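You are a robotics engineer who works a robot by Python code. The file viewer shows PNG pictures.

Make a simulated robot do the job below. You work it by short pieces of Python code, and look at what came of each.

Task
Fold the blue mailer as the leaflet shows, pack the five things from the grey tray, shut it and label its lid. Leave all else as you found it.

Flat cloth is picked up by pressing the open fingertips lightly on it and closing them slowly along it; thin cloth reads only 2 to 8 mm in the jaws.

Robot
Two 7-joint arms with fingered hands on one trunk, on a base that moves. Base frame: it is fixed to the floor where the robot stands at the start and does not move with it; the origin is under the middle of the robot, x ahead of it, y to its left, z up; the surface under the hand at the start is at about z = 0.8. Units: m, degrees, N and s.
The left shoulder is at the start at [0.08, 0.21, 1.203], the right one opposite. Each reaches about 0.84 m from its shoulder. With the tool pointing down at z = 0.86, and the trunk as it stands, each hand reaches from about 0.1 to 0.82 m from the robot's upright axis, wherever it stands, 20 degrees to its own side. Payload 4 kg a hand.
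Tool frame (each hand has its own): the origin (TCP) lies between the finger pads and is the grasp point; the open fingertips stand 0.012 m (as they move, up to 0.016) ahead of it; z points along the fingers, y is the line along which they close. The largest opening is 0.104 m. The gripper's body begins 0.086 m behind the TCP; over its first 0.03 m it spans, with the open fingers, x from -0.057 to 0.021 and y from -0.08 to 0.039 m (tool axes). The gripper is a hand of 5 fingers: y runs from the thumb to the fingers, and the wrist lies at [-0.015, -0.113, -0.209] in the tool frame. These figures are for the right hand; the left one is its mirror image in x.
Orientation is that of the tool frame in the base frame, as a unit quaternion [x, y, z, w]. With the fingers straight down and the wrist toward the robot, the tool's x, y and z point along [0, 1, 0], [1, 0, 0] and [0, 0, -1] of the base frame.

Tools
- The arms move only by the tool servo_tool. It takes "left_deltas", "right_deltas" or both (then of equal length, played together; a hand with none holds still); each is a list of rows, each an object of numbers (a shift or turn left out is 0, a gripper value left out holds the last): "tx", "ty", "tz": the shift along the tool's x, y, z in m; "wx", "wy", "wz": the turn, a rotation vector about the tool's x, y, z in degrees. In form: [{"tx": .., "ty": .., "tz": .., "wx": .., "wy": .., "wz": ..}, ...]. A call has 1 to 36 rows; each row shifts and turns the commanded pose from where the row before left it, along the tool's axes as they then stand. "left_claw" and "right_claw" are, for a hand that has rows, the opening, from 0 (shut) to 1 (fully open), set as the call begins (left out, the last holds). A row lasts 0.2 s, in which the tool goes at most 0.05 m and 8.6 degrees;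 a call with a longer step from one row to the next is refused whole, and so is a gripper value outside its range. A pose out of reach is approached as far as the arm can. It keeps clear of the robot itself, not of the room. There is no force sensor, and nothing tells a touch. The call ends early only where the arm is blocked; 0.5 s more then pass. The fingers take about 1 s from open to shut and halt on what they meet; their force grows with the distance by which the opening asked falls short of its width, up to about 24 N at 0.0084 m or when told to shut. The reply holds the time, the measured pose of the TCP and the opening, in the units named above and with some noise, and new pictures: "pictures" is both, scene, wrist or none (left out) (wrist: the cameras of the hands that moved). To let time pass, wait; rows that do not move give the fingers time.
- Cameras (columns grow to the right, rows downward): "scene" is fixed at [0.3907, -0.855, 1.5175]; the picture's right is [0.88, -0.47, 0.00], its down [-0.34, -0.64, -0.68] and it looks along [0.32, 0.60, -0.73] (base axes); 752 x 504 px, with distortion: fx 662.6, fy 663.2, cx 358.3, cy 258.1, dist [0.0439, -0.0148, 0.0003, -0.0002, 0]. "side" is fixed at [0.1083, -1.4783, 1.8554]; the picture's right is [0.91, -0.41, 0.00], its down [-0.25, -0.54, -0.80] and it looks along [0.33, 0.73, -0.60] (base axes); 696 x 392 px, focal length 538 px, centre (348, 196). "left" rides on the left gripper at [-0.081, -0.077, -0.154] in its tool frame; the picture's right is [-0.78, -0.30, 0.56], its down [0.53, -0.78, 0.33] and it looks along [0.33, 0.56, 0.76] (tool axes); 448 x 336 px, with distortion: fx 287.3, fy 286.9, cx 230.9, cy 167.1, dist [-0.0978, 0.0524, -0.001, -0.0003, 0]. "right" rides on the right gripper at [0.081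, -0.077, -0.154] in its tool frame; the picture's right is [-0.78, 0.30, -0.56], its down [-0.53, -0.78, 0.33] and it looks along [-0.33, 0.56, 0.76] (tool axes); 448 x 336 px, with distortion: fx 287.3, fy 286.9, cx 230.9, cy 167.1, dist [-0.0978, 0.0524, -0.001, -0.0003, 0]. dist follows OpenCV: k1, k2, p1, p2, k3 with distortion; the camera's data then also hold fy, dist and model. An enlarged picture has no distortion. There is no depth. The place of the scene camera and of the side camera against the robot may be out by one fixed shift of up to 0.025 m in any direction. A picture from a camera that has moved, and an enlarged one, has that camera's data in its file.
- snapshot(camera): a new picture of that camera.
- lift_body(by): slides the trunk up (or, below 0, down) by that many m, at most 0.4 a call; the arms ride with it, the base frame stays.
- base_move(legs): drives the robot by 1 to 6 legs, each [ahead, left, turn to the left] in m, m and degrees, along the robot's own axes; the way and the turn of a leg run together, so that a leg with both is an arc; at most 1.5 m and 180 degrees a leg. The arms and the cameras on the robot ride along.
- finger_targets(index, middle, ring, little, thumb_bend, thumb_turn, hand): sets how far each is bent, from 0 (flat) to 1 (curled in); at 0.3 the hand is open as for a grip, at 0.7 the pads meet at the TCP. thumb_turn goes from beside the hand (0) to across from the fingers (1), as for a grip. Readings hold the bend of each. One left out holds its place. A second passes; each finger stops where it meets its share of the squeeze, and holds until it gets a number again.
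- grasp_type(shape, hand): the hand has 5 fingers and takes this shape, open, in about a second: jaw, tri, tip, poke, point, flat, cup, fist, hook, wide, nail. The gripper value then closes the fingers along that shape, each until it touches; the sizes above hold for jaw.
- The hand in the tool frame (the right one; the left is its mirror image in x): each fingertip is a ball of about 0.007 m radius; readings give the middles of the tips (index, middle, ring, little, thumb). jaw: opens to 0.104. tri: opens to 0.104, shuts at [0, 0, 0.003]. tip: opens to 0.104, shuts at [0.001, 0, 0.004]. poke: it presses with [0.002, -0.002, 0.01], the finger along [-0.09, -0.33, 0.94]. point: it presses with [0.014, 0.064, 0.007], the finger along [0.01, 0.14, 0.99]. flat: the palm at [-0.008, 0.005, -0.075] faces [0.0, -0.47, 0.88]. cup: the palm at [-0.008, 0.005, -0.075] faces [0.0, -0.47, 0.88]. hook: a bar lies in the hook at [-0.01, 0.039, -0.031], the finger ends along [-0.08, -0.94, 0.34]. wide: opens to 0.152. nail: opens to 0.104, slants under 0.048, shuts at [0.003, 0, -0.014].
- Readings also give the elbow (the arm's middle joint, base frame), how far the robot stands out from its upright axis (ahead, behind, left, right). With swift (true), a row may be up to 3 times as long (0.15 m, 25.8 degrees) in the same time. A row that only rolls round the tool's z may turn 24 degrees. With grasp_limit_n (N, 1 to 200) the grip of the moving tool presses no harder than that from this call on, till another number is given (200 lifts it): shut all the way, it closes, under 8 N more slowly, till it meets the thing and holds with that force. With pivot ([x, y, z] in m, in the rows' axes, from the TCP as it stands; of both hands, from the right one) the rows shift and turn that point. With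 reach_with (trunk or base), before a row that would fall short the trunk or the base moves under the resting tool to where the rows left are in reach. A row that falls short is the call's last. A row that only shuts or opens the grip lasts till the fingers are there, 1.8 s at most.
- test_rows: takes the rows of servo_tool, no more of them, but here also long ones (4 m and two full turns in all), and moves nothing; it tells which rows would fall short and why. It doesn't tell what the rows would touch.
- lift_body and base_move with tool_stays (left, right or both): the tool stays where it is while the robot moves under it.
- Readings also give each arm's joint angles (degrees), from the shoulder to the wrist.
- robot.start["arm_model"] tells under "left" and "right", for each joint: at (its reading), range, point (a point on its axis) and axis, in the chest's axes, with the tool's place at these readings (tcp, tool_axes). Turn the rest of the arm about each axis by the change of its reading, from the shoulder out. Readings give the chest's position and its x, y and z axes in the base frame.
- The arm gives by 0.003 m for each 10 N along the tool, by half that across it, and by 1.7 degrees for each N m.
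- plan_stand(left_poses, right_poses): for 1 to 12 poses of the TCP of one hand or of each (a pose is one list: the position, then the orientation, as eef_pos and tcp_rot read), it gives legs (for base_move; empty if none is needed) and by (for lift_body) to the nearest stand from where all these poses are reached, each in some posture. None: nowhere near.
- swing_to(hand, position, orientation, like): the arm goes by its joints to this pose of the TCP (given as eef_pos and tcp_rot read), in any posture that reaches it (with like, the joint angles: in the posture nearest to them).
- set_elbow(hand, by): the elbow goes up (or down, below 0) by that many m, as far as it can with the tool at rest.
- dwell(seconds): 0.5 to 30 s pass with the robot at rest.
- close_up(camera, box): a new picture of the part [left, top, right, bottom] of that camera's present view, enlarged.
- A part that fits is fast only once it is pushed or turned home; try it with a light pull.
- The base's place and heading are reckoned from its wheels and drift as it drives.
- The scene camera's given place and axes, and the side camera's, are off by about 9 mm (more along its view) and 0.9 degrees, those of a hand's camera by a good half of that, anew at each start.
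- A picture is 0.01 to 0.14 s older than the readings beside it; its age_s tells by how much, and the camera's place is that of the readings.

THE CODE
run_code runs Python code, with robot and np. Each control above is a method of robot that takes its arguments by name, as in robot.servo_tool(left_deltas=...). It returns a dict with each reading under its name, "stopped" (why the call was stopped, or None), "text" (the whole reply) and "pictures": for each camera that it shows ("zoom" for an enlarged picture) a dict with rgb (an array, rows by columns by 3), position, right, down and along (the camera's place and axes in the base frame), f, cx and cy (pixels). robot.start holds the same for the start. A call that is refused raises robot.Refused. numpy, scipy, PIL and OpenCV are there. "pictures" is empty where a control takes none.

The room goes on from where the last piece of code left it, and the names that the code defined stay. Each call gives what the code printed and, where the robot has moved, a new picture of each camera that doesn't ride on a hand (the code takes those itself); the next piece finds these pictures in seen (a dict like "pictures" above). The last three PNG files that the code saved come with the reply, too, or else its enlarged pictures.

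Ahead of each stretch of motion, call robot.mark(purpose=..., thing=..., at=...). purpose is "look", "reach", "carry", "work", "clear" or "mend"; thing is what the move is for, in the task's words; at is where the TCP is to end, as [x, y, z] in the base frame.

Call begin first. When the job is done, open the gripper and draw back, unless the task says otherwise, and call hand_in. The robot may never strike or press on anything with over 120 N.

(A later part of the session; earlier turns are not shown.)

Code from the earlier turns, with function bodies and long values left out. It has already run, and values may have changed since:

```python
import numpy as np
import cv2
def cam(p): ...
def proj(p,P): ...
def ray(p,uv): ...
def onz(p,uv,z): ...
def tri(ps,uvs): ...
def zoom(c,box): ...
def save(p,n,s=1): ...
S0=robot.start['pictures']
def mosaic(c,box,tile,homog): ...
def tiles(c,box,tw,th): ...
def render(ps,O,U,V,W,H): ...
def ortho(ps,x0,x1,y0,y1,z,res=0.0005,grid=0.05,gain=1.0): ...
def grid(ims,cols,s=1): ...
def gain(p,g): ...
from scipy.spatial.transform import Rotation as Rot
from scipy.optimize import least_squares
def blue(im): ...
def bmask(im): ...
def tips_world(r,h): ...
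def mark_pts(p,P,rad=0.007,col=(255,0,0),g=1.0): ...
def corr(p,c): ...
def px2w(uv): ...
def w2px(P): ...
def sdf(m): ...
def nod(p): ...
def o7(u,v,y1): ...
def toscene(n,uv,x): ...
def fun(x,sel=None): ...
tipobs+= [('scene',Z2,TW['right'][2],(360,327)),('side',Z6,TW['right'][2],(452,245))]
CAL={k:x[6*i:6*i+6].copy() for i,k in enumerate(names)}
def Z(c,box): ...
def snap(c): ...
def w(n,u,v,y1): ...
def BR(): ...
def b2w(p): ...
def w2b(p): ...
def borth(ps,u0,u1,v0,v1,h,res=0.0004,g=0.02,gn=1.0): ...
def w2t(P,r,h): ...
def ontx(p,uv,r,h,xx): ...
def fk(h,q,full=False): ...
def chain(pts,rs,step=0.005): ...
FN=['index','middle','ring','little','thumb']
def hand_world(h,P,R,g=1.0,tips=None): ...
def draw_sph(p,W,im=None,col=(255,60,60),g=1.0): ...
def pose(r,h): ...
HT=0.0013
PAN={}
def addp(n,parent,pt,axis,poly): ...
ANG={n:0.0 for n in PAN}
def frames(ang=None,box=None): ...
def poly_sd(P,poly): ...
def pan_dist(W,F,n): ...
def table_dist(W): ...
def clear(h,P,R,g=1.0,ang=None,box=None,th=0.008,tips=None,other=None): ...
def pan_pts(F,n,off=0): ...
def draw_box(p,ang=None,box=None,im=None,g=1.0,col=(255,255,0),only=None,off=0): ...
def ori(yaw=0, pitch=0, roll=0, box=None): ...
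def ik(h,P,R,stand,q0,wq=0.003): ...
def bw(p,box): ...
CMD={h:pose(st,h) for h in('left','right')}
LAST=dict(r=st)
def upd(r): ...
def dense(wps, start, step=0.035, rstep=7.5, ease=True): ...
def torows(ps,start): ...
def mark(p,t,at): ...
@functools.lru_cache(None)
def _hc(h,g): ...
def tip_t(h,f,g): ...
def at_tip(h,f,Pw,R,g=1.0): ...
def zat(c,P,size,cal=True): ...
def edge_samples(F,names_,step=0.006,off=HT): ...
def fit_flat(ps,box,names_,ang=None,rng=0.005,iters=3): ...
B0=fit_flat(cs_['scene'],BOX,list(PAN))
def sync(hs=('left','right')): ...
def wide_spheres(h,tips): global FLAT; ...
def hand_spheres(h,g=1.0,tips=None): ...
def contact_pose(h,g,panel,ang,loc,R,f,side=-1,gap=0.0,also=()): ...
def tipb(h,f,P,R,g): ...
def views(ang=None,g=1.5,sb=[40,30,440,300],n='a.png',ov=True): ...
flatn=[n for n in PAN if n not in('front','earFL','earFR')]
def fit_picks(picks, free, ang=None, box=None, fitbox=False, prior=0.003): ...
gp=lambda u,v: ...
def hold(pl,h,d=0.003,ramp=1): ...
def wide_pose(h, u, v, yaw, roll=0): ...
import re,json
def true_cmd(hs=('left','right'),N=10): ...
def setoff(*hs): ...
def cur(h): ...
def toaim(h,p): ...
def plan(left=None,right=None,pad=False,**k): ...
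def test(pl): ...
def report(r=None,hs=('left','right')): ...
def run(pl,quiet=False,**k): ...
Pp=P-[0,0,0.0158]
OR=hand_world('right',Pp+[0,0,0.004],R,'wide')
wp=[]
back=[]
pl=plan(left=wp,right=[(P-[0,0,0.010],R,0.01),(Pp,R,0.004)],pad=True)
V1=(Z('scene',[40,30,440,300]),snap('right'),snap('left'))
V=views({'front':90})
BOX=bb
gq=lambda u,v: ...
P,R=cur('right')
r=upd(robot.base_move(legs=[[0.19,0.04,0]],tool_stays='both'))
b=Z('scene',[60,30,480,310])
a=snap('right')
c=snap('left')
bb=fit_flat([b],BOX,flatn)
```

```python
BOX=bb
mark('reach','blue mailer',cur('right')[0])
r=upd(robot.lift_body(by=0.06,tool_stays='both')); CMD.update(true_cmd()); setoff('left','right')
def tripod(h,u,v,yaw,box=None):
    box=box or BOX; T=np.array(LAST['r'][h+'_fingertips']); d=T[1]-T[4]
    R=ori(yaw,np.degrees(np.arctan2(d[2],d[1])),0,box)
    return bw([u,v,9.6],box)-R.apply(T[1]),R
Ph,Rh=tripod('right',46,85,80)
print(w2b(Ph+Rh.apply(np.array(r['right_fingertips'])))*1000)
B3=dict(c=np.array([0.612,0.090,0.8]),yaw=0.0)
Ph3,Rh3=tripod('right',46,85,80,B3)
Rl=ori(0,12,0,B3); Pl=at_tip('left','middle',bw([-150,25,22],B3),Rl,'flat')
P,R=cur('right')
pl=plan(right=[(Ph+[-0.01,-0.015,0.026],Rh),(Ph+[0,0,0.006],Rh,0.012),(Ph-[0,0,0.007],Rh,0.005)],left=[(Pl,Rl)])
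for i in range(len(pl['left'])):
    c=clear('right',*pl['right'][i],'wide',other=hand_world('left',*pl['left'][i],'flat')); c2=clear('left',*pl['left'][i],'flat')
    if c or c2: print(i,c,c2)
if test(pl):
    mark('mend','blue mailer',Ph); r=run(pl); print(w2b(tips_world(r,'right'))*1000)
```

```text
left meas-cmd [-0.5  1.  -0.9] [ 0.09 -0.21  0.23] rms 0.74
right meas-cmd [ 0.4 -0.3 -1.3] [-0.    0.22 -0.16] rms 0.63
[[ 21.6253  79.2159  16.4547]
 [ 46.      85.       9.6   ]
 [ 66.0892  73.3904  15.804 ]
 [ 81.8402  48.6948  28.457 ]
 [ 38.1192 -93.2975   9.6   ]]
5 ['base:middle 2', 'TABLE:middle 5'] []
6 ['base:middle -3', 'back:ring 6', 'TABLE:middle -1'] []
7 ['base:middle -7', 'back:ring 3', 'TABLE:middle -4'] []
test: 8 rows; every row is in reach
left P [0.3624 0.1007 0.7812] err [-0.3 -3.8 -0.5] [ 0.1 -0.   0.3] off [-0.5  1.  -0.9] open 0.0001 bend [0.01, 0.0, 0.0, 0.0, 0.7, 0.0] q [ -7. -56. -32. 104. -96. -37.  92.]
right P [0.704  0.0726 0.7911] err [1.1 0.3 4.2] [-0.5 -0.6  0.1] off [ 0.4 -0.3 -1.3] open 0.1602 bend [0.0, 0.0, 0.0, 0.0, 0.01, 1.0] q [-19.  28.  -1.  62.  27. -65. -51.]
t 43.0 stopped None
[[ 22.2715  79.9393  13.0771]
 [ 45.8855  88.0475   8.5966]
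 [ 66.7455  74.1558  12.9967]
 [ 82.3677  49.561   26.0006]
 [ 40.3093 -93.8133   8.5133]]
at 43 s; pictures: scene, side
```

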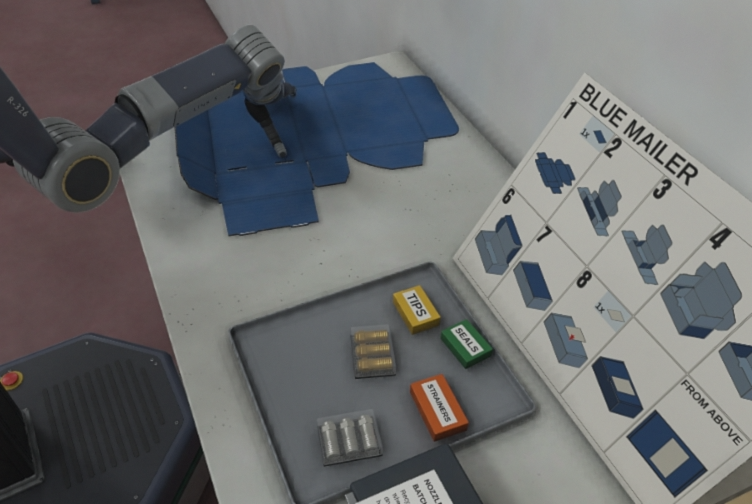

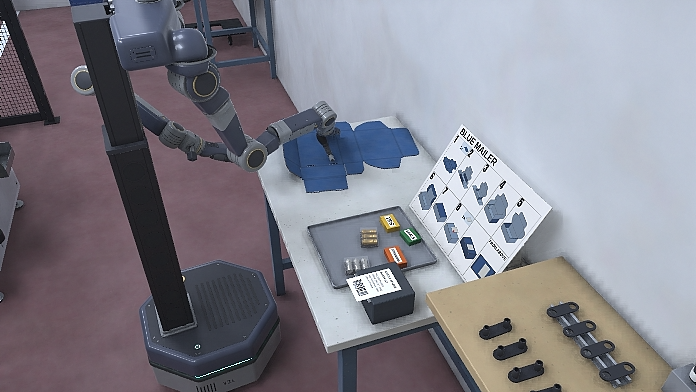

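```python
setoff('left')
def moved(p,b0,b1):
    dy=Rot.from_euler('z',b1['yaw']-b0['yaw'],degrees=True); return b1['c']+dy.apply(p[0]-b0['c']),dy*p[1]
Bt=dict(c=B3['c']+[-0.005,0,0],yaw=B3['yaw']+1.0)
p0=cur('right')
def lerpb(a,b,t): return dict(c=a['c']+(b['c']-a['c'])*t,yaw=a['yaw']+(b['yaw']-a['yaw'])*t)
wp=[(*moved(p0,BOX,lerpb(BOX,Bt,t)),s) for t,s in((0.08,0.007),(0.92,0.014),(1,0.007))]
mark('mend','blue mailer',wp[-1][0])
r=run(plan(right=wp))
b=Z('scene',[40,30,440,300]); BOX=fit_flat([b],B3,flatn,rng=0.01,iters=8)
print(w2b(tips_world(r,'right'))*1000, w2b(tips_world(r,'left'))[1]*1000)
V=views()
```

```text
left P [0.3622 0.1005 0.7815] err [-0.2 -0.2  0.3] [0. 0. 0.] off [-0.8 -2.8 -1.4] open 0.0001 bend [0.01, 0.0, 0.0, 0.0, 0.7, 0.0] q [ -7. -56. -32. 104. -96. -37.  92.]
right P [0.6212 0.0718 0.7904] err [-2.4 -0.8  3.5] [-0.6 -0.4 -0.3] off [ 0.4 -0.3 -1.3] open 0.1616 bend [0.0, 0.0, 0.0, 0.0, 0.02, 1.0] q [-18.  18.  -4.  74.  32. -74. -62.]
t 45.1 stopped None
fit n 52 med res mm 2.19 {'c': array([0.6096, 0.1023, 0.8   ]), 'yaw': np.float64(-4.528182283598762)}
[[  10.1765   67.6697   11.8949]
 [  32.2153   79.136    10.5119]
 [  54.9905   65.9285   11.6229]
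 [  72.8299   42.9132   24.6655]
 [  42.862  -104.3354    9.4774]] [-148.8913   -2.4773   23.2277]
at 45 s; pictures: scene, side, a.png
```

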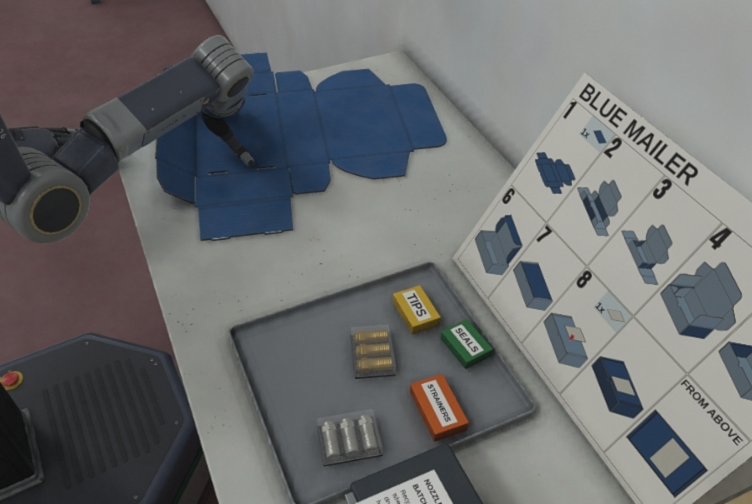

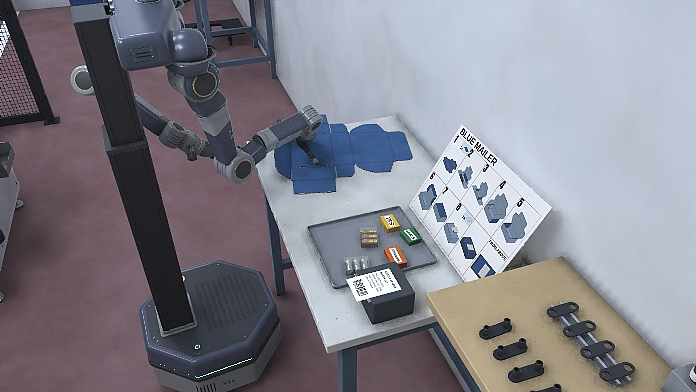

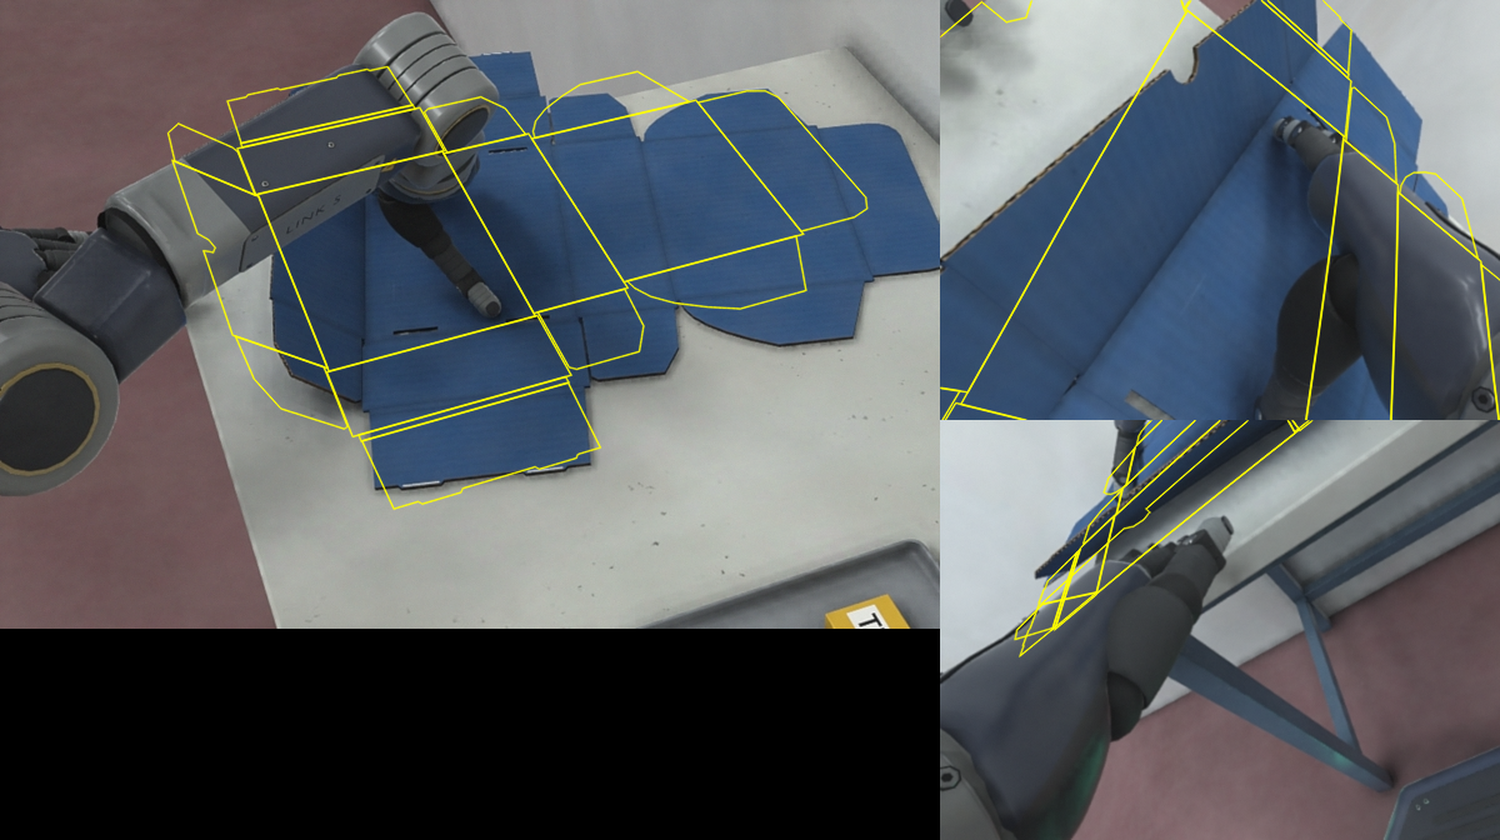

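```python
def fit_search(ps,box,names_,ang=None,dx=(0,),dy=(0,),dyaw=(0,)):
    import io,contextlib
    best=None
    for a in dx:
        for b_ in dy:
            for c in dyaw:
                s=io.StringIO()
                try:
                    with contextlib.redirect_stdout(s): bb=fit_flat(ps,dict(c=box['c']+[a,b_,0],yaw=box['yaw']+c),names_,ang,rng=0.009,iters=6)
                except Exception: continue
                m=re.search(r'fit n (\d+) med res mm ([\d.]+)',s.getvalue()); sc=int(m.group(1))/(0.3+float(m.group(2)))
                if best is None or sc>best[0]: best=(sc,bb,s.getvalue())
    print(best[2]); return best[1]
BOX=fit_search([V[0]],dict(c=np.array([0.655,0.088,0.8]),yaw=-18),flatn,dx=(-0.012,0,0.012),dyaw=(-2,2))
print(w2b(tips_world(r,'right'))*1000, w2b(tips_world(r,'left'))[1]*1000)
print(r['right_fingertips'])
fit_picks([(V[1],gp(1195,47),'front',(-145,11),None),(V[1],gp(1000,215),'front',(-145,0),(-145,-100))],['front'],{'front':45})
save(grid([draw_box(V[1]),draw_box(V[2])],2),'a.png',1.3)
```

```text
fit n 190 med res mm 0.27 {'c': array([0.6658, 0.0953, 0.8   ]), 'yaw': np.float64(-18.90564636027832)}

[[ -62.3735   56.4798   11.8949]
 [ -43.8721   73.0594   10.5119]
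 [ -18.5307   65.9208   11.6229]
 [   4.4649   48.056    24.6655]
 [  11.9988 -102.0221    9.4774]] [-199.0413  -50.9683   23.2277]
[[0.0116, 0.0957, -0.025], [-0.0094, 0.109, -0.0239], [-0.0332, 0.0977, -0.0244], [-0.053, 0.0758, -0.0365], [-0.0352, -0.0728, -0.0162]]
{'front': 40.6} res [-0.8  2.8  3.3 -2.9]
at 45 s; pictures: a.png
```

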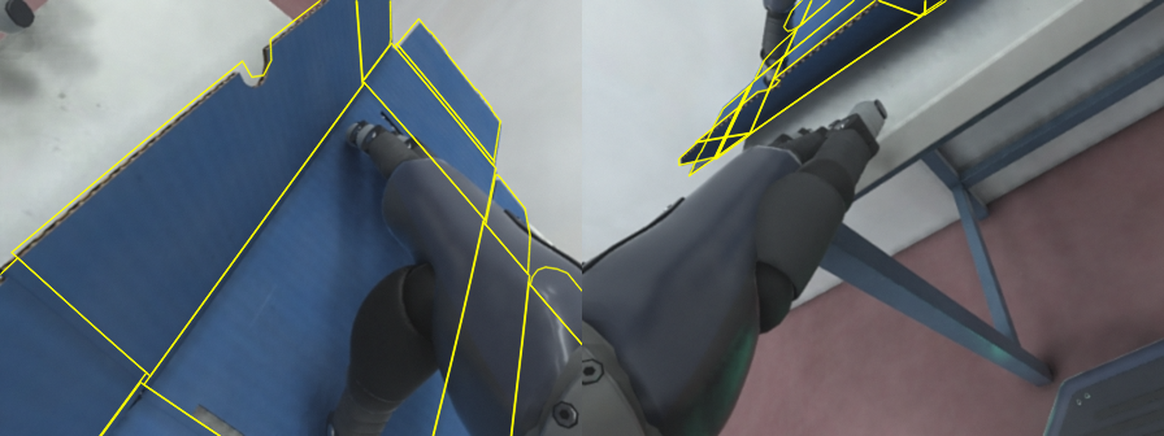

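```python
def seq(*parts):
    out=[]
    for p in parts: out+=p
    return out
def path(h,wps,start=None,**k): return dense(wps,start or cur(h),**k)[0]
def join(**d):
    n=max(len(v) for v in d.values()); return {h:(v+[v[-1]]*n)[:n] for h,v in d.items()}
def check(pl,gs,ang=None,th=0.005,box=None):
    n=len(next(iter(pl.values()))); last=None
    for i in range(n):
        ps={h:(pl[h][i] if h in pl else cur(h)) for h in('left','right')}
        a=ang(i) if callable(ang) else ang
        cR=clear('right',*ps['right'],gs['right'],a,box,th,other=hand_world('left',*ps['left'],gs['left'])); cL=clear('left',*ps['left'],gs['left'],a,box,th)
        s=(cL,cR)
        if (cL or cR) and s!=last: print(i,'L',cL,'R',cR)
        last=s
def wtip(h,f,p,R,box=None): return bw(p,box or BOX)-R.apply(np.array(LAST['r'][h+'_fingertips'])[FN.index(f)])
P,R=cur('right'); Rr=ori(90,-2)
Pr=wtip('right','middle',[184,-192,24],Rr)
rp=path('right',[(P+[0,0,0.012],R,0.008),(P+[0.003,0,0.045],R,0.02),(Pr+BR().apply([-0.03,0.02,0.02]),Rr),(Pr,Rr,0.02)])
Rl=ori(0,-12)
l1=path('left',[(at_tip('left','middle',bw([-175,-35,70],BOX),ori(0,3),'flat'),ori(0,3),0.025),(at_tip('left','middle',bw([-108,-22,68],BOX),Rl,'flat'),Rl,0.02)])
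l1=(l1+[l1[-1]]*20)[:max(len(l1),len(rp)-2)]
l2=path('left',[(*contact_pose('left','flat','front',{'front':a},(-74-46,-22),Rl,'middle',side=1),s) for a,s in((41,0.012),(22,0.008),(4,0.007))],start=l1[-1])
pl=join(left=l1+l2,right=rp); print(len(l1),len(l2),len(rp))
check(pl,dict(left='flat',right='wide')); test(pl)
```

```text
12 7 14
0 L [] R ['base:thumb 2', 'TABLE:thumb 4']
13 L ['front:index 2'] R []
14 L ['front:index -5'] R []
15 L ['front:middle -8'] R []
16 L ['front:middle -7'] R []
17 L ['front:middle -1'] R []
18 L ['front:middle 4'] R []
test: 19 rows; every row is in reach
at 45 s; pictures: scene, side
```

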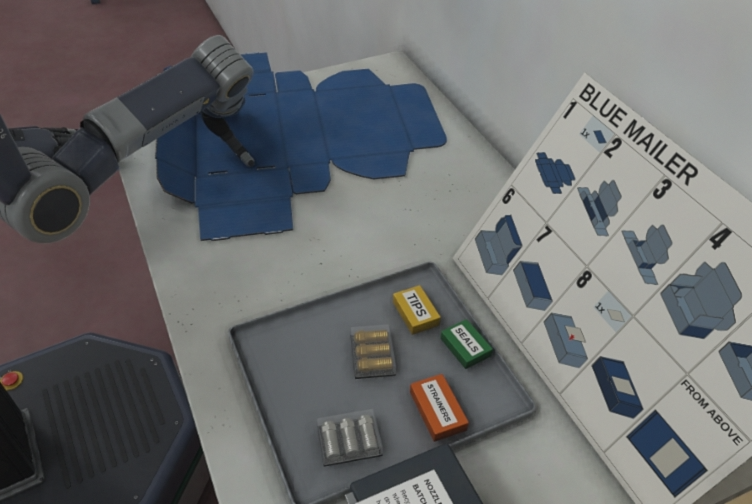

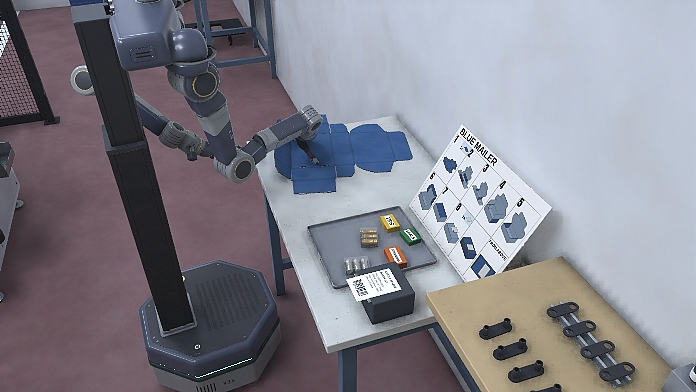

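```python
mark('work','blue mailer back wall',pl['right'][-1][0])
r=run(pl); setoff('right'); print(w2b(tips_world(r,'right'))*1000, w2b(tips_world(r,'left'))[1]*1000)
V=views(sb=[80,0,520,300],ov=False)
```

```text
left P [0.4427 0.1402 0.8187] err [1.6 2.3 2.4] [-0.2 -0.4 -0.3] off [-0.8 -2.8 -1.4] open 0.0962 bend [0.0, 0.0, 0.0, 0.0, 0.7, 0.0] q [-43. -30.   5. 122.  -6. -68.  20.]
right P [ 0.7304 -0.2478  0.8065] err [-2.8 -1.1  2.6] [ 0.  -0.1  0. ] off [ 0.4 -0.3 -1.3] open 0.158 bend [0.0, 0.0, 0.0, 0.0, 0.03, 1.0] q [ 19.  39.   8.  47.  30. -90. -97.]
t 49.5 stopped None
[[ 160.5844 -207.1961   28.1934]
 [ 183.3893 -197.1582   23.0846]
 [ 205.3848 -205.2019   27.5985]
 [ 225.1714 -226.6683   40.4727]
 [ 204.3564 -374.6446   20.4876]] [-116.1512  -19.1524   17.6665]
at 50 s; pictures: scene, side, a.png
```

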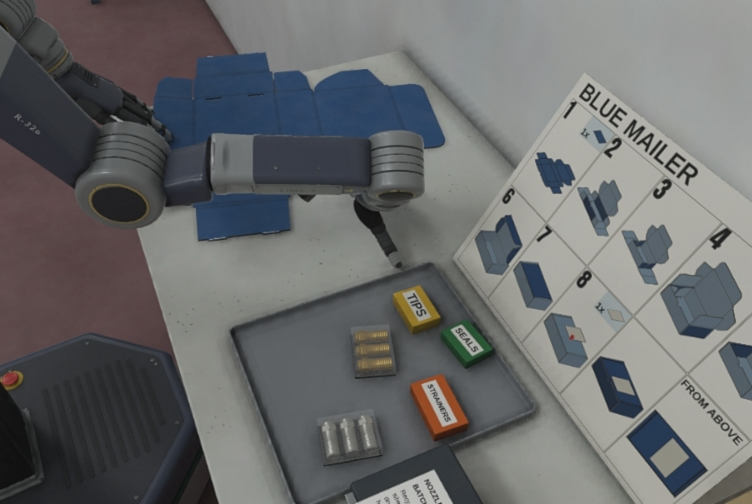

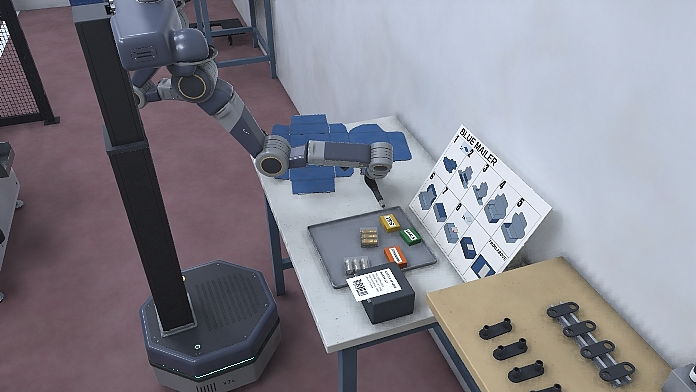

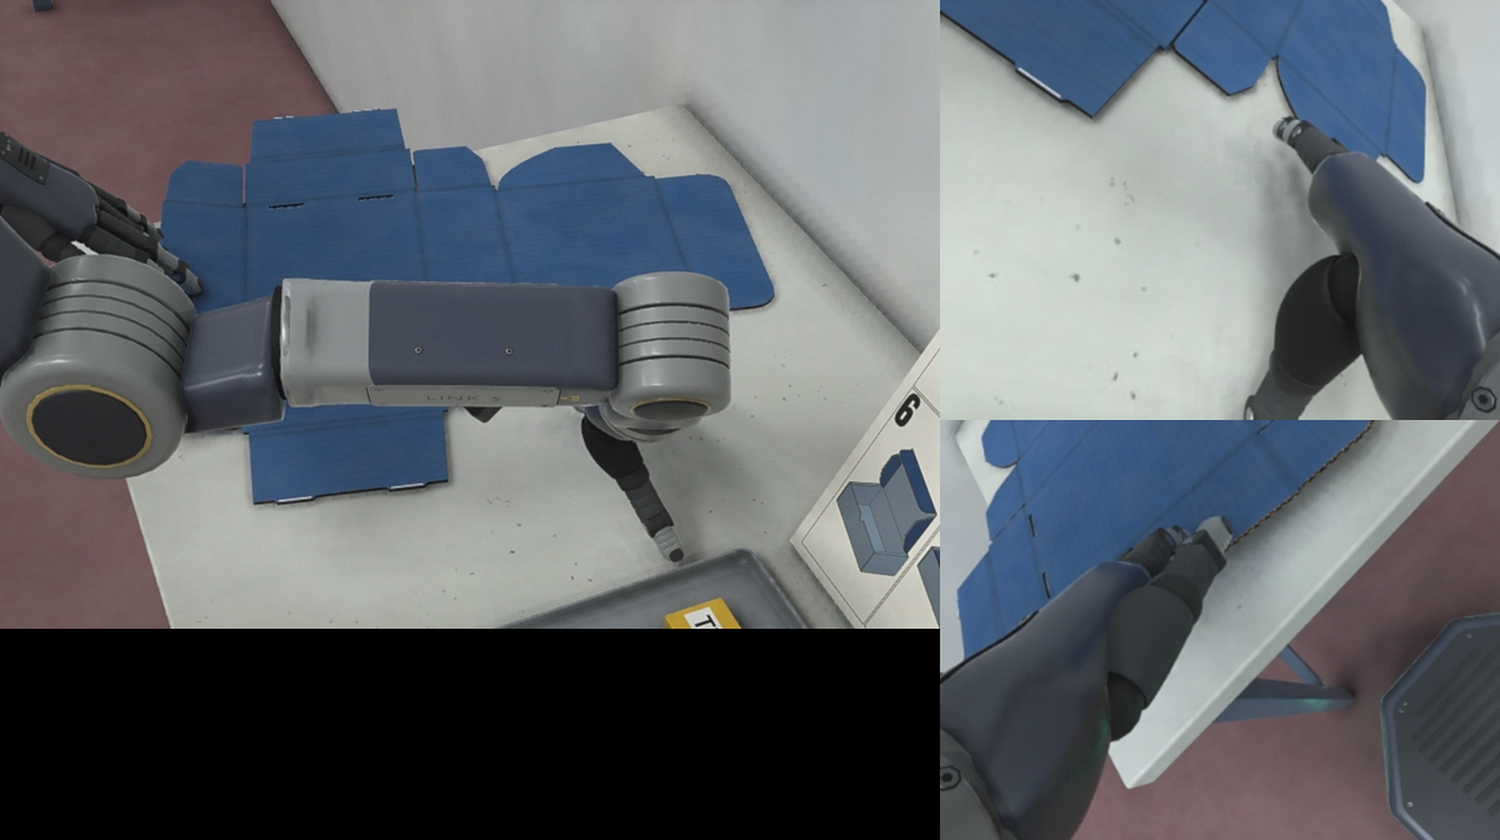

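```python
KEEP=[('right',V[1],dict(BOX))]
bb=fit_flat([V[0]],BOX,flatn); BOX=bb
Rl=ori(0,-8); P,R=cur('left')
pl=plan(left=[(P+BR().apply([0.006,0,0.025]),R,0.012),(at_tip('left','middle',bw([-95,-20,66],BOX),Rl,'flat'),Rl,0.02),(at_tip('left','middle',bw([-20,-10,32],BOX),Rl,'flat'),Rl,0.025)])
check(pl,dict(left='flat',right='wide'))
mark('reach','blue mailer base',pl['left'][-1][0])
r=run(pl); setoff('left')
V=views(sb=[80,0,520,300])
```

```text
fit n 178 med res mm 0.29 {'c': array([0.663 , 0.0966, 0.8   ]), 'yaw': np.float64(-19.09605989184841)}
0 L ['front:middle -5'] R []
1 L ['front:middle -7'] R []
left P [0.5386 0.1198 0.8285] err [2.4 1.  0.4] [ 0.   0.6 -0.3] off [-0.8 -2.8 -1.4] open 0.0001 bend [0.0, 0.0, 0.0, 0.0, 0.7, 0.0] q [-40. -11.  13. 112.  -1. -73.   8.]
right P [ 0.7308 -0.2481  0.8064] err [ 0.4 -0.3 -0.1] [ 0.1 -0.  -0. ] off [-2.4 -1.3  1.3] open 0.1581 bend [0.0, 0.0, 0.0, 0.0, 0.03, 1.0] q [ 19.  39.   8.  48.  30. -91. -97.]
t 51.4 stopped None
at 51 s; pictures: scene, side, a.png
```

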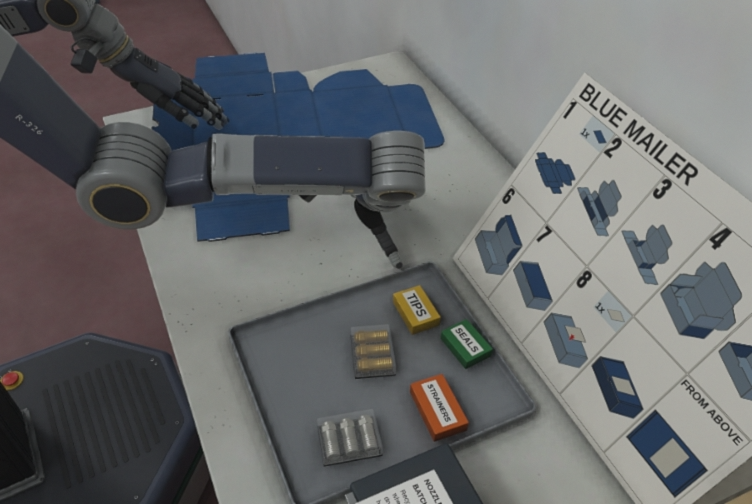

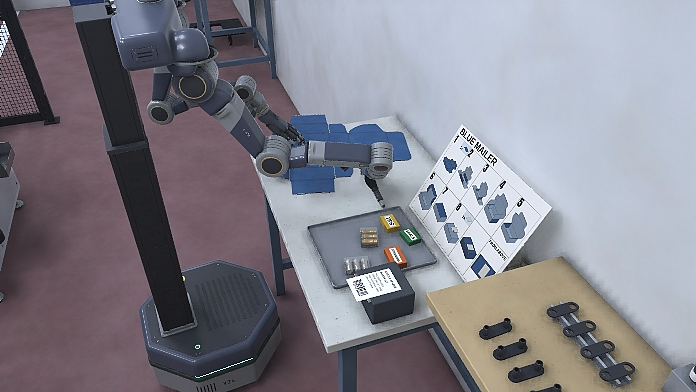

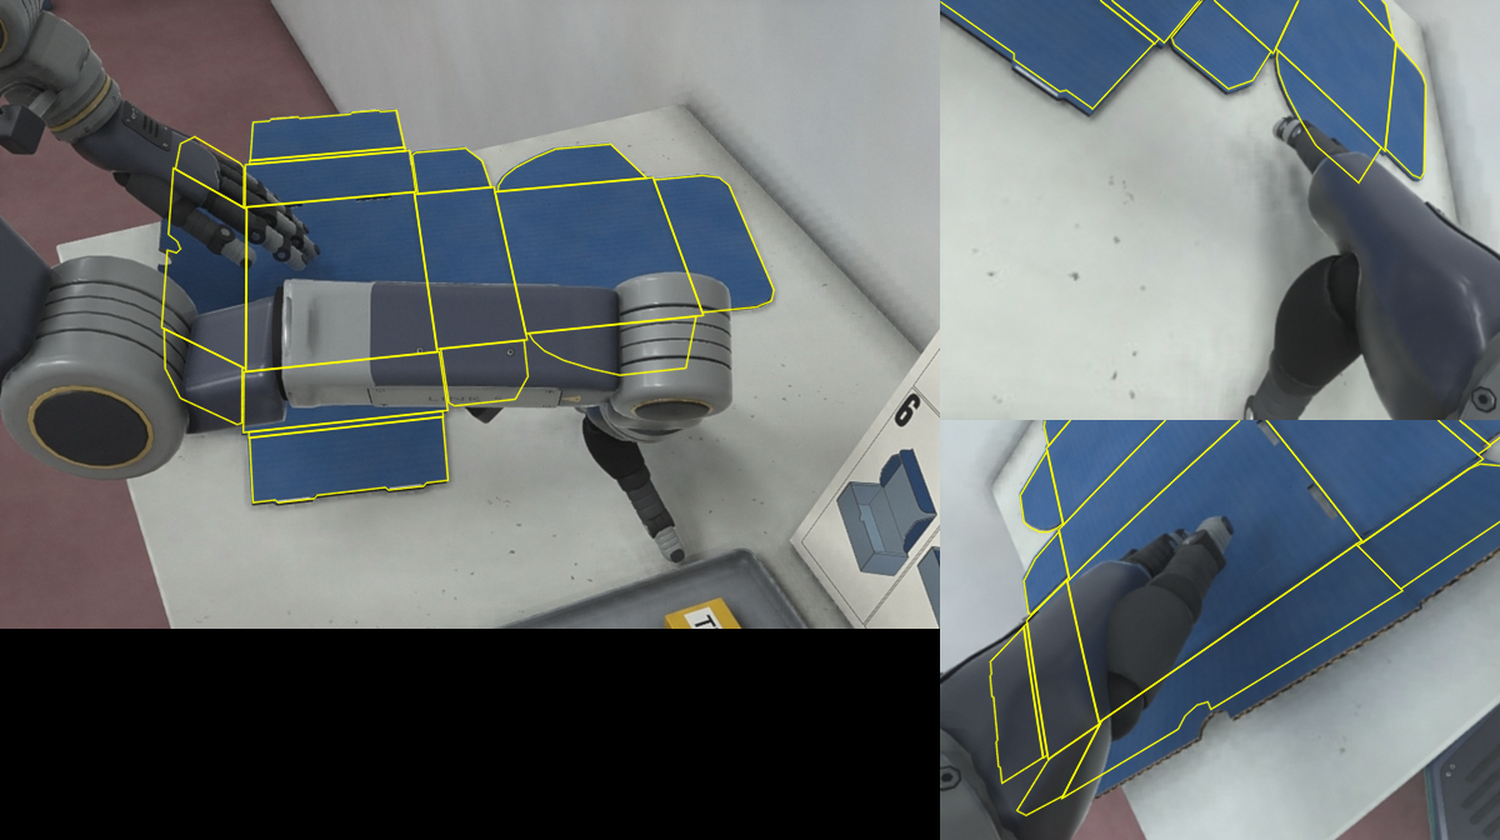

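```python
a_,_=fit_picks([(V[2],gp(1232,719-420),'front',(-145,-11),None),(V[2],gp(1480,565-420),'front',(-145,0),(-145,-100)),(V[0],(170/1.25,265/1.25),'front',(-145,-11),None)],['front'],{'front':20})
ANG['front']=a_['front']
def edge_obs(p,box,names_,ang=None,rng=0.006):
    F=frames(ang,box); ES=edge_samples(F,names_,0.005)
    X=np.array([F[n][0]@[*q,HT]+F[n][1] for n,q,nr in ES]); N=np.array([F[n][0]@[*nr,0] for n,q,nr in ES]); ss=np.linspace(-rng,rng,49)
    Q=X[:,None]+N[:,None]*ss[None,:,None]; uv=proj(p,Q.reshape(-1,3)).reshape(len(X),-1,2).astype(np.float32); H,W=p['rgb'].shape[:2]
    v=cv2.remap(p['rgb'],uv[...,0],uv[...,1],cv2.INTER_LINEAR).astype(float); d=v[...,2]-v[...,0]
    dd=X-p['position']; ok=(uv[...,0].min(1)>1)&(uv[...,0].max(1)<W-2)&(uv[...,1].min(1)>1)&(uv[...,1].max(1)<H-2)&(dd@p['along']>0.6*np.linalg.norm(dd,axis=1))
    din=d[:,:5].mean(1); ok&=(din>35)&(d[:,-5:].mean(1)<8)&(v[:,-4:].mean((1,2))>80); out=[]
    for i in np.where(ok)[0]:
        j=np.argmax(d[i]<din[i]/2)
        if j<1: continue
        t=(d[i,j-1]-din[i]/2)/(d[i,j-1]-d[i,j]); out.append((X[i],N[i],uv[i,j-1]*(1-t)+uv[i,j]*t))
    return [np.array(k) for k in zip(*out)]
def uncorr(p,c):
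    q=dict(p); R2=np.stack([p['right'],p['down'],p['along']],1); Rc=R2@Rot.from_rotvec(c[3:]).inv().as_matrix()
    q['position']=p['position']-Rc@c[:3]; q['right'],q['down'],q['along']=Rc.T; return q
OBS={'left':[],'right':[]}
def addobs(h,p,box,names_,ang=None): 
    o=edge_obs(p,box,names_,ang)
    if len(o): OBS[h].append((uncorr({k:v for k,v in p.items() if k!='rgb'},CAL[h]),*o)); print(h,len(o[0]),end='; ')
addobs('right',V[1],BOX,flatn); addobs('left',V[2],BOX,flatn)
Bq=dict(c=np.array([0.6918,0.0935,0.8]),yaw=-15.58); addobs('right',V1[1],Bq,flatn); addobs('left',V1[2],Bq,flatn)
for h in('left','right'): addobs(h,corr(S0[h],CAL[h]),B0,list(PAN),{'front':0})
def recal(h):
    def f(c):
        r=list(c[:3]/0.005)+list(c[3:]/0.008)
        for n,z,P,uv in tipobs:
            if n==h:
                p=corr(z,c); d=(P-p['position'])@p['along']; r+=list((proj(p,P)[0]-uv)*d/p['f']/0.0012)
        for p0,X,N,uv in OBS[h]:
            p=corr(p0,c); d=ray(p,uv); E=np.cross(N,[0,0,1]); m=np.cross(E,d); m/=np.linalg.norm(m,axis=1,keepdims=True)
            r+=list(((X-p['position'])*m).sum(1)/0.0007/np.sqrt(max(1,len(X)/10)))
        return np.array(r)
    o=least_squares(f,CAL[h],x_scale=0.01,loss='soft_l1'); print(h,CAL[h],'->',o.x,'cost',np.abs(f(CAL[h])).mean(),np.abs(o.fun).mean(),np.round(o.fun[6:14],1)); return o.x
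nc={h:recal(h) for h in OBS}
save(grid([draw_box(corr(uncorr(V[i],CAL[h]),nc[h])) for i,h in((1,'right'),(2,'left'))],2),'a.png',1.6)
```

```text
{'front': 31.5} res [ 0.9  3.   1.6 -1.7 -5.8  3.6  4.1] 
right 76; left 29; right 53; left 10; left 44; right 138; left [-0.004  -0.0011 -0.0016  0.0013 -0.0108  0.001 ] -> [-0.0054 -0.0012 -0.0037 -0.0022 -0.0044 -0.0046] cost 0.7704469254632386 0.3175497440045333 [-0.  -1.8  0.8  0.   0.1 -1.2 -0.7 -0.7]
right [-0.0012 -0.002  -0.0072  0.0068 -0.0069 -0.0014] -> [-0.002  -0.0037 -0.0084  0.0031 -0.0027 -0.0049] cost 0.42639615954896115 0.246300518075562 [ 0.7 -0.7 -0.3  1.6 -0.6  0.8 -0.5  0.7]
at 51 s; pictures: a.png
```

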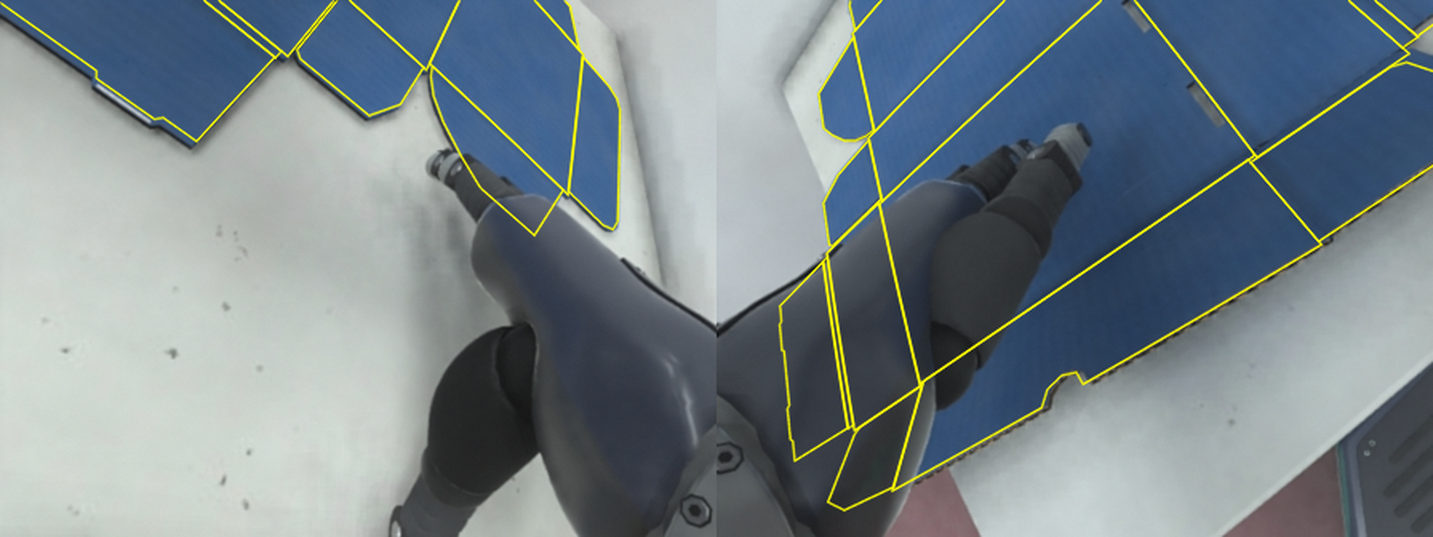

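```python
CAL.update(nc); ANG['front']=29
piv=bw([-20,-10,0],BOX)
def swing(t,dyaw=15.0,du=-0.03):
    dy=Rot.from_euler('z',dyaw*t,degrees=True); return dict(c=piv+dy.apply(BOX['c']-piv)+np.array([du*t,0,0]),yaw=BOX['yaw']+dyaw*t)
Rr=ori(62,-6)
rp=path('right',[(wtip('right','middle',[230,-186,16],Rr),Rr,0.02),(wtip('right','middle',[233,-181,6],Rr),Rr,0.007)])
wp=[]
for t in (0,0.25,0.5,0.75,1):
    Rt=Rot.from_euler('z',3*t,degrees=True)*Rr
    wp.append((wtip('right','middle',[233+12*t,-172.5,6],Rt,swing(t)),Rt,0.009))
rp2=path('right',wp,start=rp[-1])
P,R=cur('left'); Pl=at_tip('left','middle',bw([-20,-10,7.0],BOX),R,'flat')
lp=dense([(Pl+[0,0,0.006],R,0.012),(Pl,R,0.004)],cur('left'))[1](len(rp))
lp2=[(Pl+np.array([-0.03,0,0])*(i+1)/len(rp2),R) for i in range(len(rp2))]
pl=join(left=lp+lp2,right=rp+rp2); print(len(rp),len(rp2))
print(clear('right',*rp[-1],'wide'),clear('right',*rp2[-1],'wide',box=swing(1)),swing(1))
if test(pl):
    mark('work','blue mailer',rp2[-1][0]); r=run(pl)
    b=Z('scene',[60,20,480,300]); BOX=fit_search([b],swing(1),flatn,dx=(0,0.015,0.03),dyaw=(-4,-1))
    print(w2b(tips_world(r,'right'))*1000, w2b(tips_world(r,'left'))[1]*1000)
    V=views(sb=[60,20,480,300])
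```

```text
6 9
['dustR:middle_nail 6', 'TABLE:middle -1'] ['dustR:middle -1', 'TABLE:middle -1'] {'c': array([0.6315, 0.1022, 0.8   ]), 'yaw': np.float64(-4.096059891848409)}
test: 15 rows; every row is in reach
left P [0.5052 0.1221 0.8052] err [-1.2  2.7  1.1] [-0.2 -0.7 -0.1] off [ 1.6 -1.8 -1. ] open 0.0001 bend [0.0, 0.0, 0.0, 0.0, 0.7, 0.0] q [-44. -20.  11. 113.  -4. -66.  15.]
right P [ 0.7836 -0.1562  0.797 ] err [2.8 0.5 0. ] [-0.  -0.6  0. ] off [-2.4 -1.3  1.3] open 0.1581 bend [0.0, 0.0, 0.0, 0.0, 0.03, 1.0] q [  3.  36.  10.  52.  21. -71. -62.]
t 54.9 stopped None
fit n 210 med res mm 0.25 {'c': array([0.6467, 0.1122, 0.8   ]), 'yaw': np.float64(-6.0048298695730935)}

[[ 215.2488 -168.5049   12.3901]
 [ 237.4041 -175.188     3.9842]
 [ 251.714  -194.61     11.931 ]
 [ 254.5138 -222.975    26.2714]
 [ 146.2852 -327.3993   15.6981]] [-34.3358 -19.3305   9.5984]
at 55 s; pictures: scene, side, a.png
```

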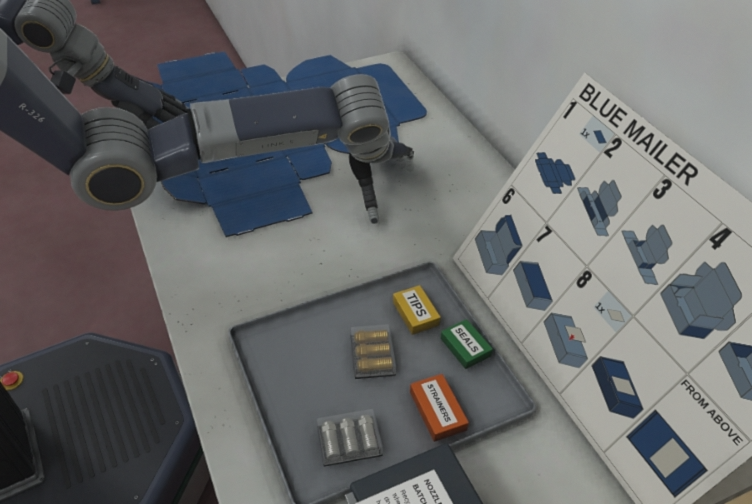

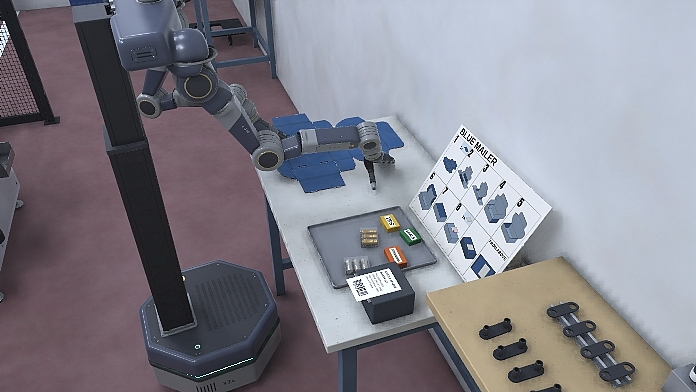

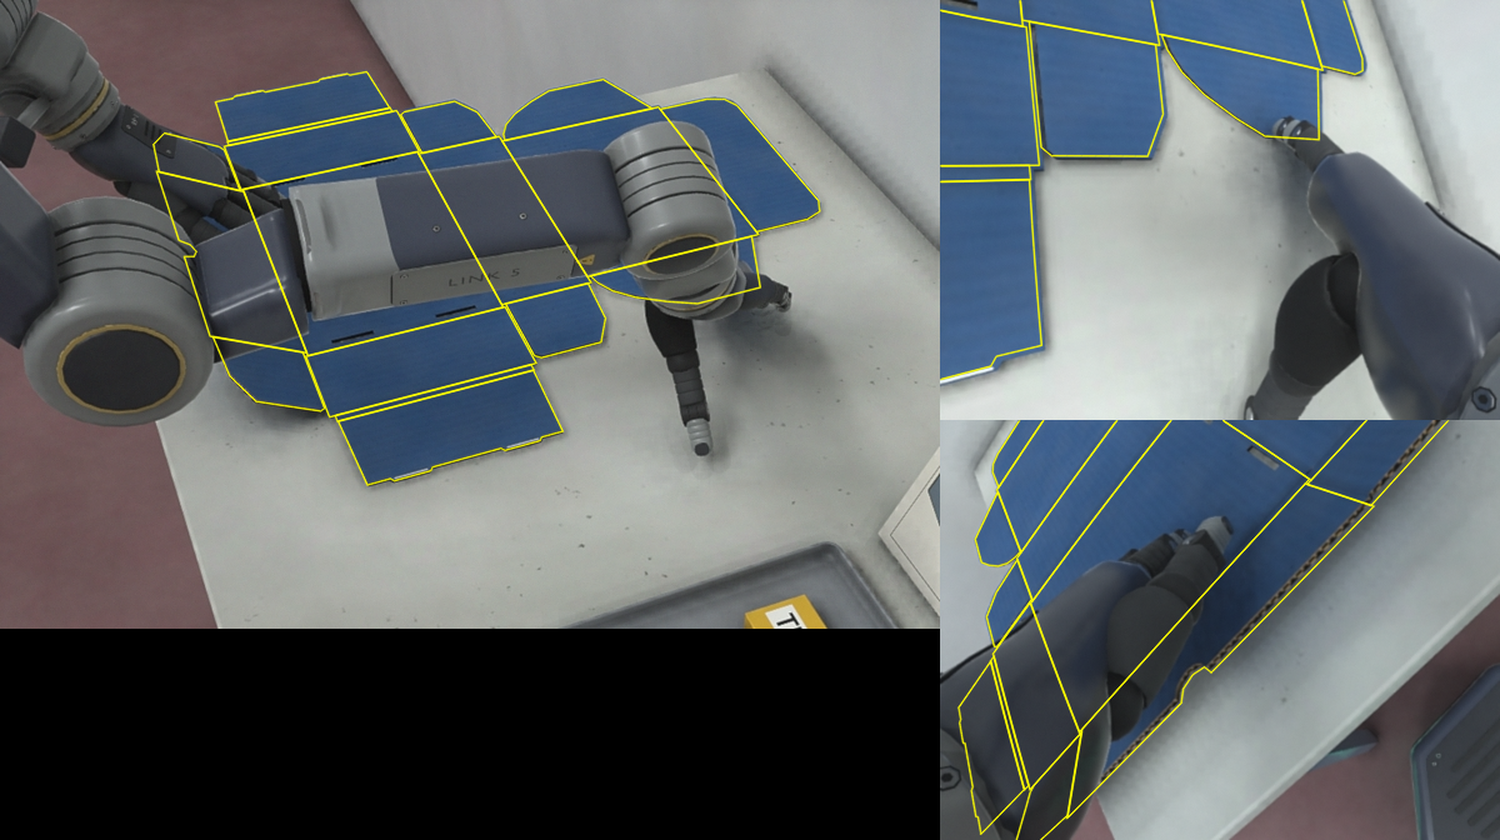

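```python
ANG['front']=31
addobs('right',V[1],BOX,flatn); addobs('left',V[2],BOX,flatn)
def tripod(h,u,v,yaw,box=None,dp=-0.8):
    box=box or BOX; T=WIDE2*([-1,1,1] if h=='left' else 1); d=T[1]-T[4]
    R=ori(yaw,np.degrees(np.arctan2(d[2],d[1]))+dp,0,box)
    return bw([u,v,9.6],box)-R.apply(T[1]),R
WIDE2=np.array([[0.0116,0.0957,-0.025],[-0.0105,0.1075,-0.0215],[-0.0332,0.0977,-0.0244],[-0.053,0.0758,-0.0365],[-0.035,-0.072,-0.015]])
Ph,Rh=tripod('right',52,72,82)
for al in (135,150,165): print(al,clear('right',Ph,Rh,'wide',{'front':al},th=0.012))
P,R=cur('right')
rp=path('right',[(P+[0,-0.004,0.018],R,0.01),(P+[-0.03,0.03,0.05],R,0.03),(Ph+[0,-0.02,0.03],Rh),(Ph+[0,0,0.008],Rh,0.012)])
P,R=cur('left'); Rl=ori(-15,12)
lp=path('left',[(P+[0,0,0.02],R,0.01),(at_tip('left','middle',bw([-100,-22,58],BOX),ori(-6,0),'flat'),ori(-6,0),0.03),(at_tip('left','middle',bw([-158,-24,52],BOX),ori(-12,8),'flat'),ori(-12,8),0.025),(at_tip('left','middle',bw([-160,-24,24],BOX),Rl,'flat'),Rl,0.015)])
pl=join(left=lp,right=rp); print(len(lp),len(rp))
check(pl,dict(left='flat',right='wide'),th=0.008)
if test(pl):
    mark('reach','blue mailer front wall',lp[-1][0]); r=run(pl); setoff('left','right')
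    b=Z('scene',[60,20,480,300]); BOX=fit_flat([b],BOX,flatn)
    print(w2b(tips_world(r,'right'))*1000, w2b(tips_world(r,'left'))[1]*1000)
```

```text
right 80; left 5; 135 ['base:middle -4', 'back:ring 3', 'sideR:thumb 2', 'TABLE:middle -1']
150 ['base:middle -4', 'back:ring 3', 'sideR:thumb 2', 'TABLE:middle -1']
165 ['base:middle -4', 'back:ring 3', 'sideR:thumb 2', 'TABLE:middle -1']
9 12
0 L [] R ['TABLE:middle 4']
11 L [] R ['base:middle 4', 'TABLE:middle 7']
test: 12 rows; every row is in reach
left P [0.3868 0.1331 0.7845] err [-1.8  2.2  0.8] [-0.3 -0.4  0.1] off [ 1.6 -1.8 -1. ] open 0.0001 bend [0.0, 0.0, 0.0, 0.0, 0.7, 0.0] q [-42. -53. -12. 112. -71. -30.  80.]
right P [0.6701 0.0767 0.7989] err [ 0.6  1.  -2.6] [-0.1 -0.1 -0. ] off [-2.4 -1.3  1.3] open 0.1583 bend [0.0, 0.0, 0.0, 0.0, 0.03, 1.0] q [-19.  26.  -2.  66.  29. -73. -59.]
t 58.5 stopped None
fit n 182 med res mm 0.19 {'c': array([0.6468, 0.1127, 0.8   ]), 'yaw': np.float64(-6.025668801500926)}
[[  28.9222   64.1922   18.8533]
 [  51.1942   71.6876   13.2475]
 [  73.5618   59.9092   18.2564]
 [  90.1847   36.1267   31.5278]
 [  48.906  -107.8344   14.18  ]] [-161.7761  -21.9377   24.9187]
at 59 s; pictures: scene, side, 284_zoom.png
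```

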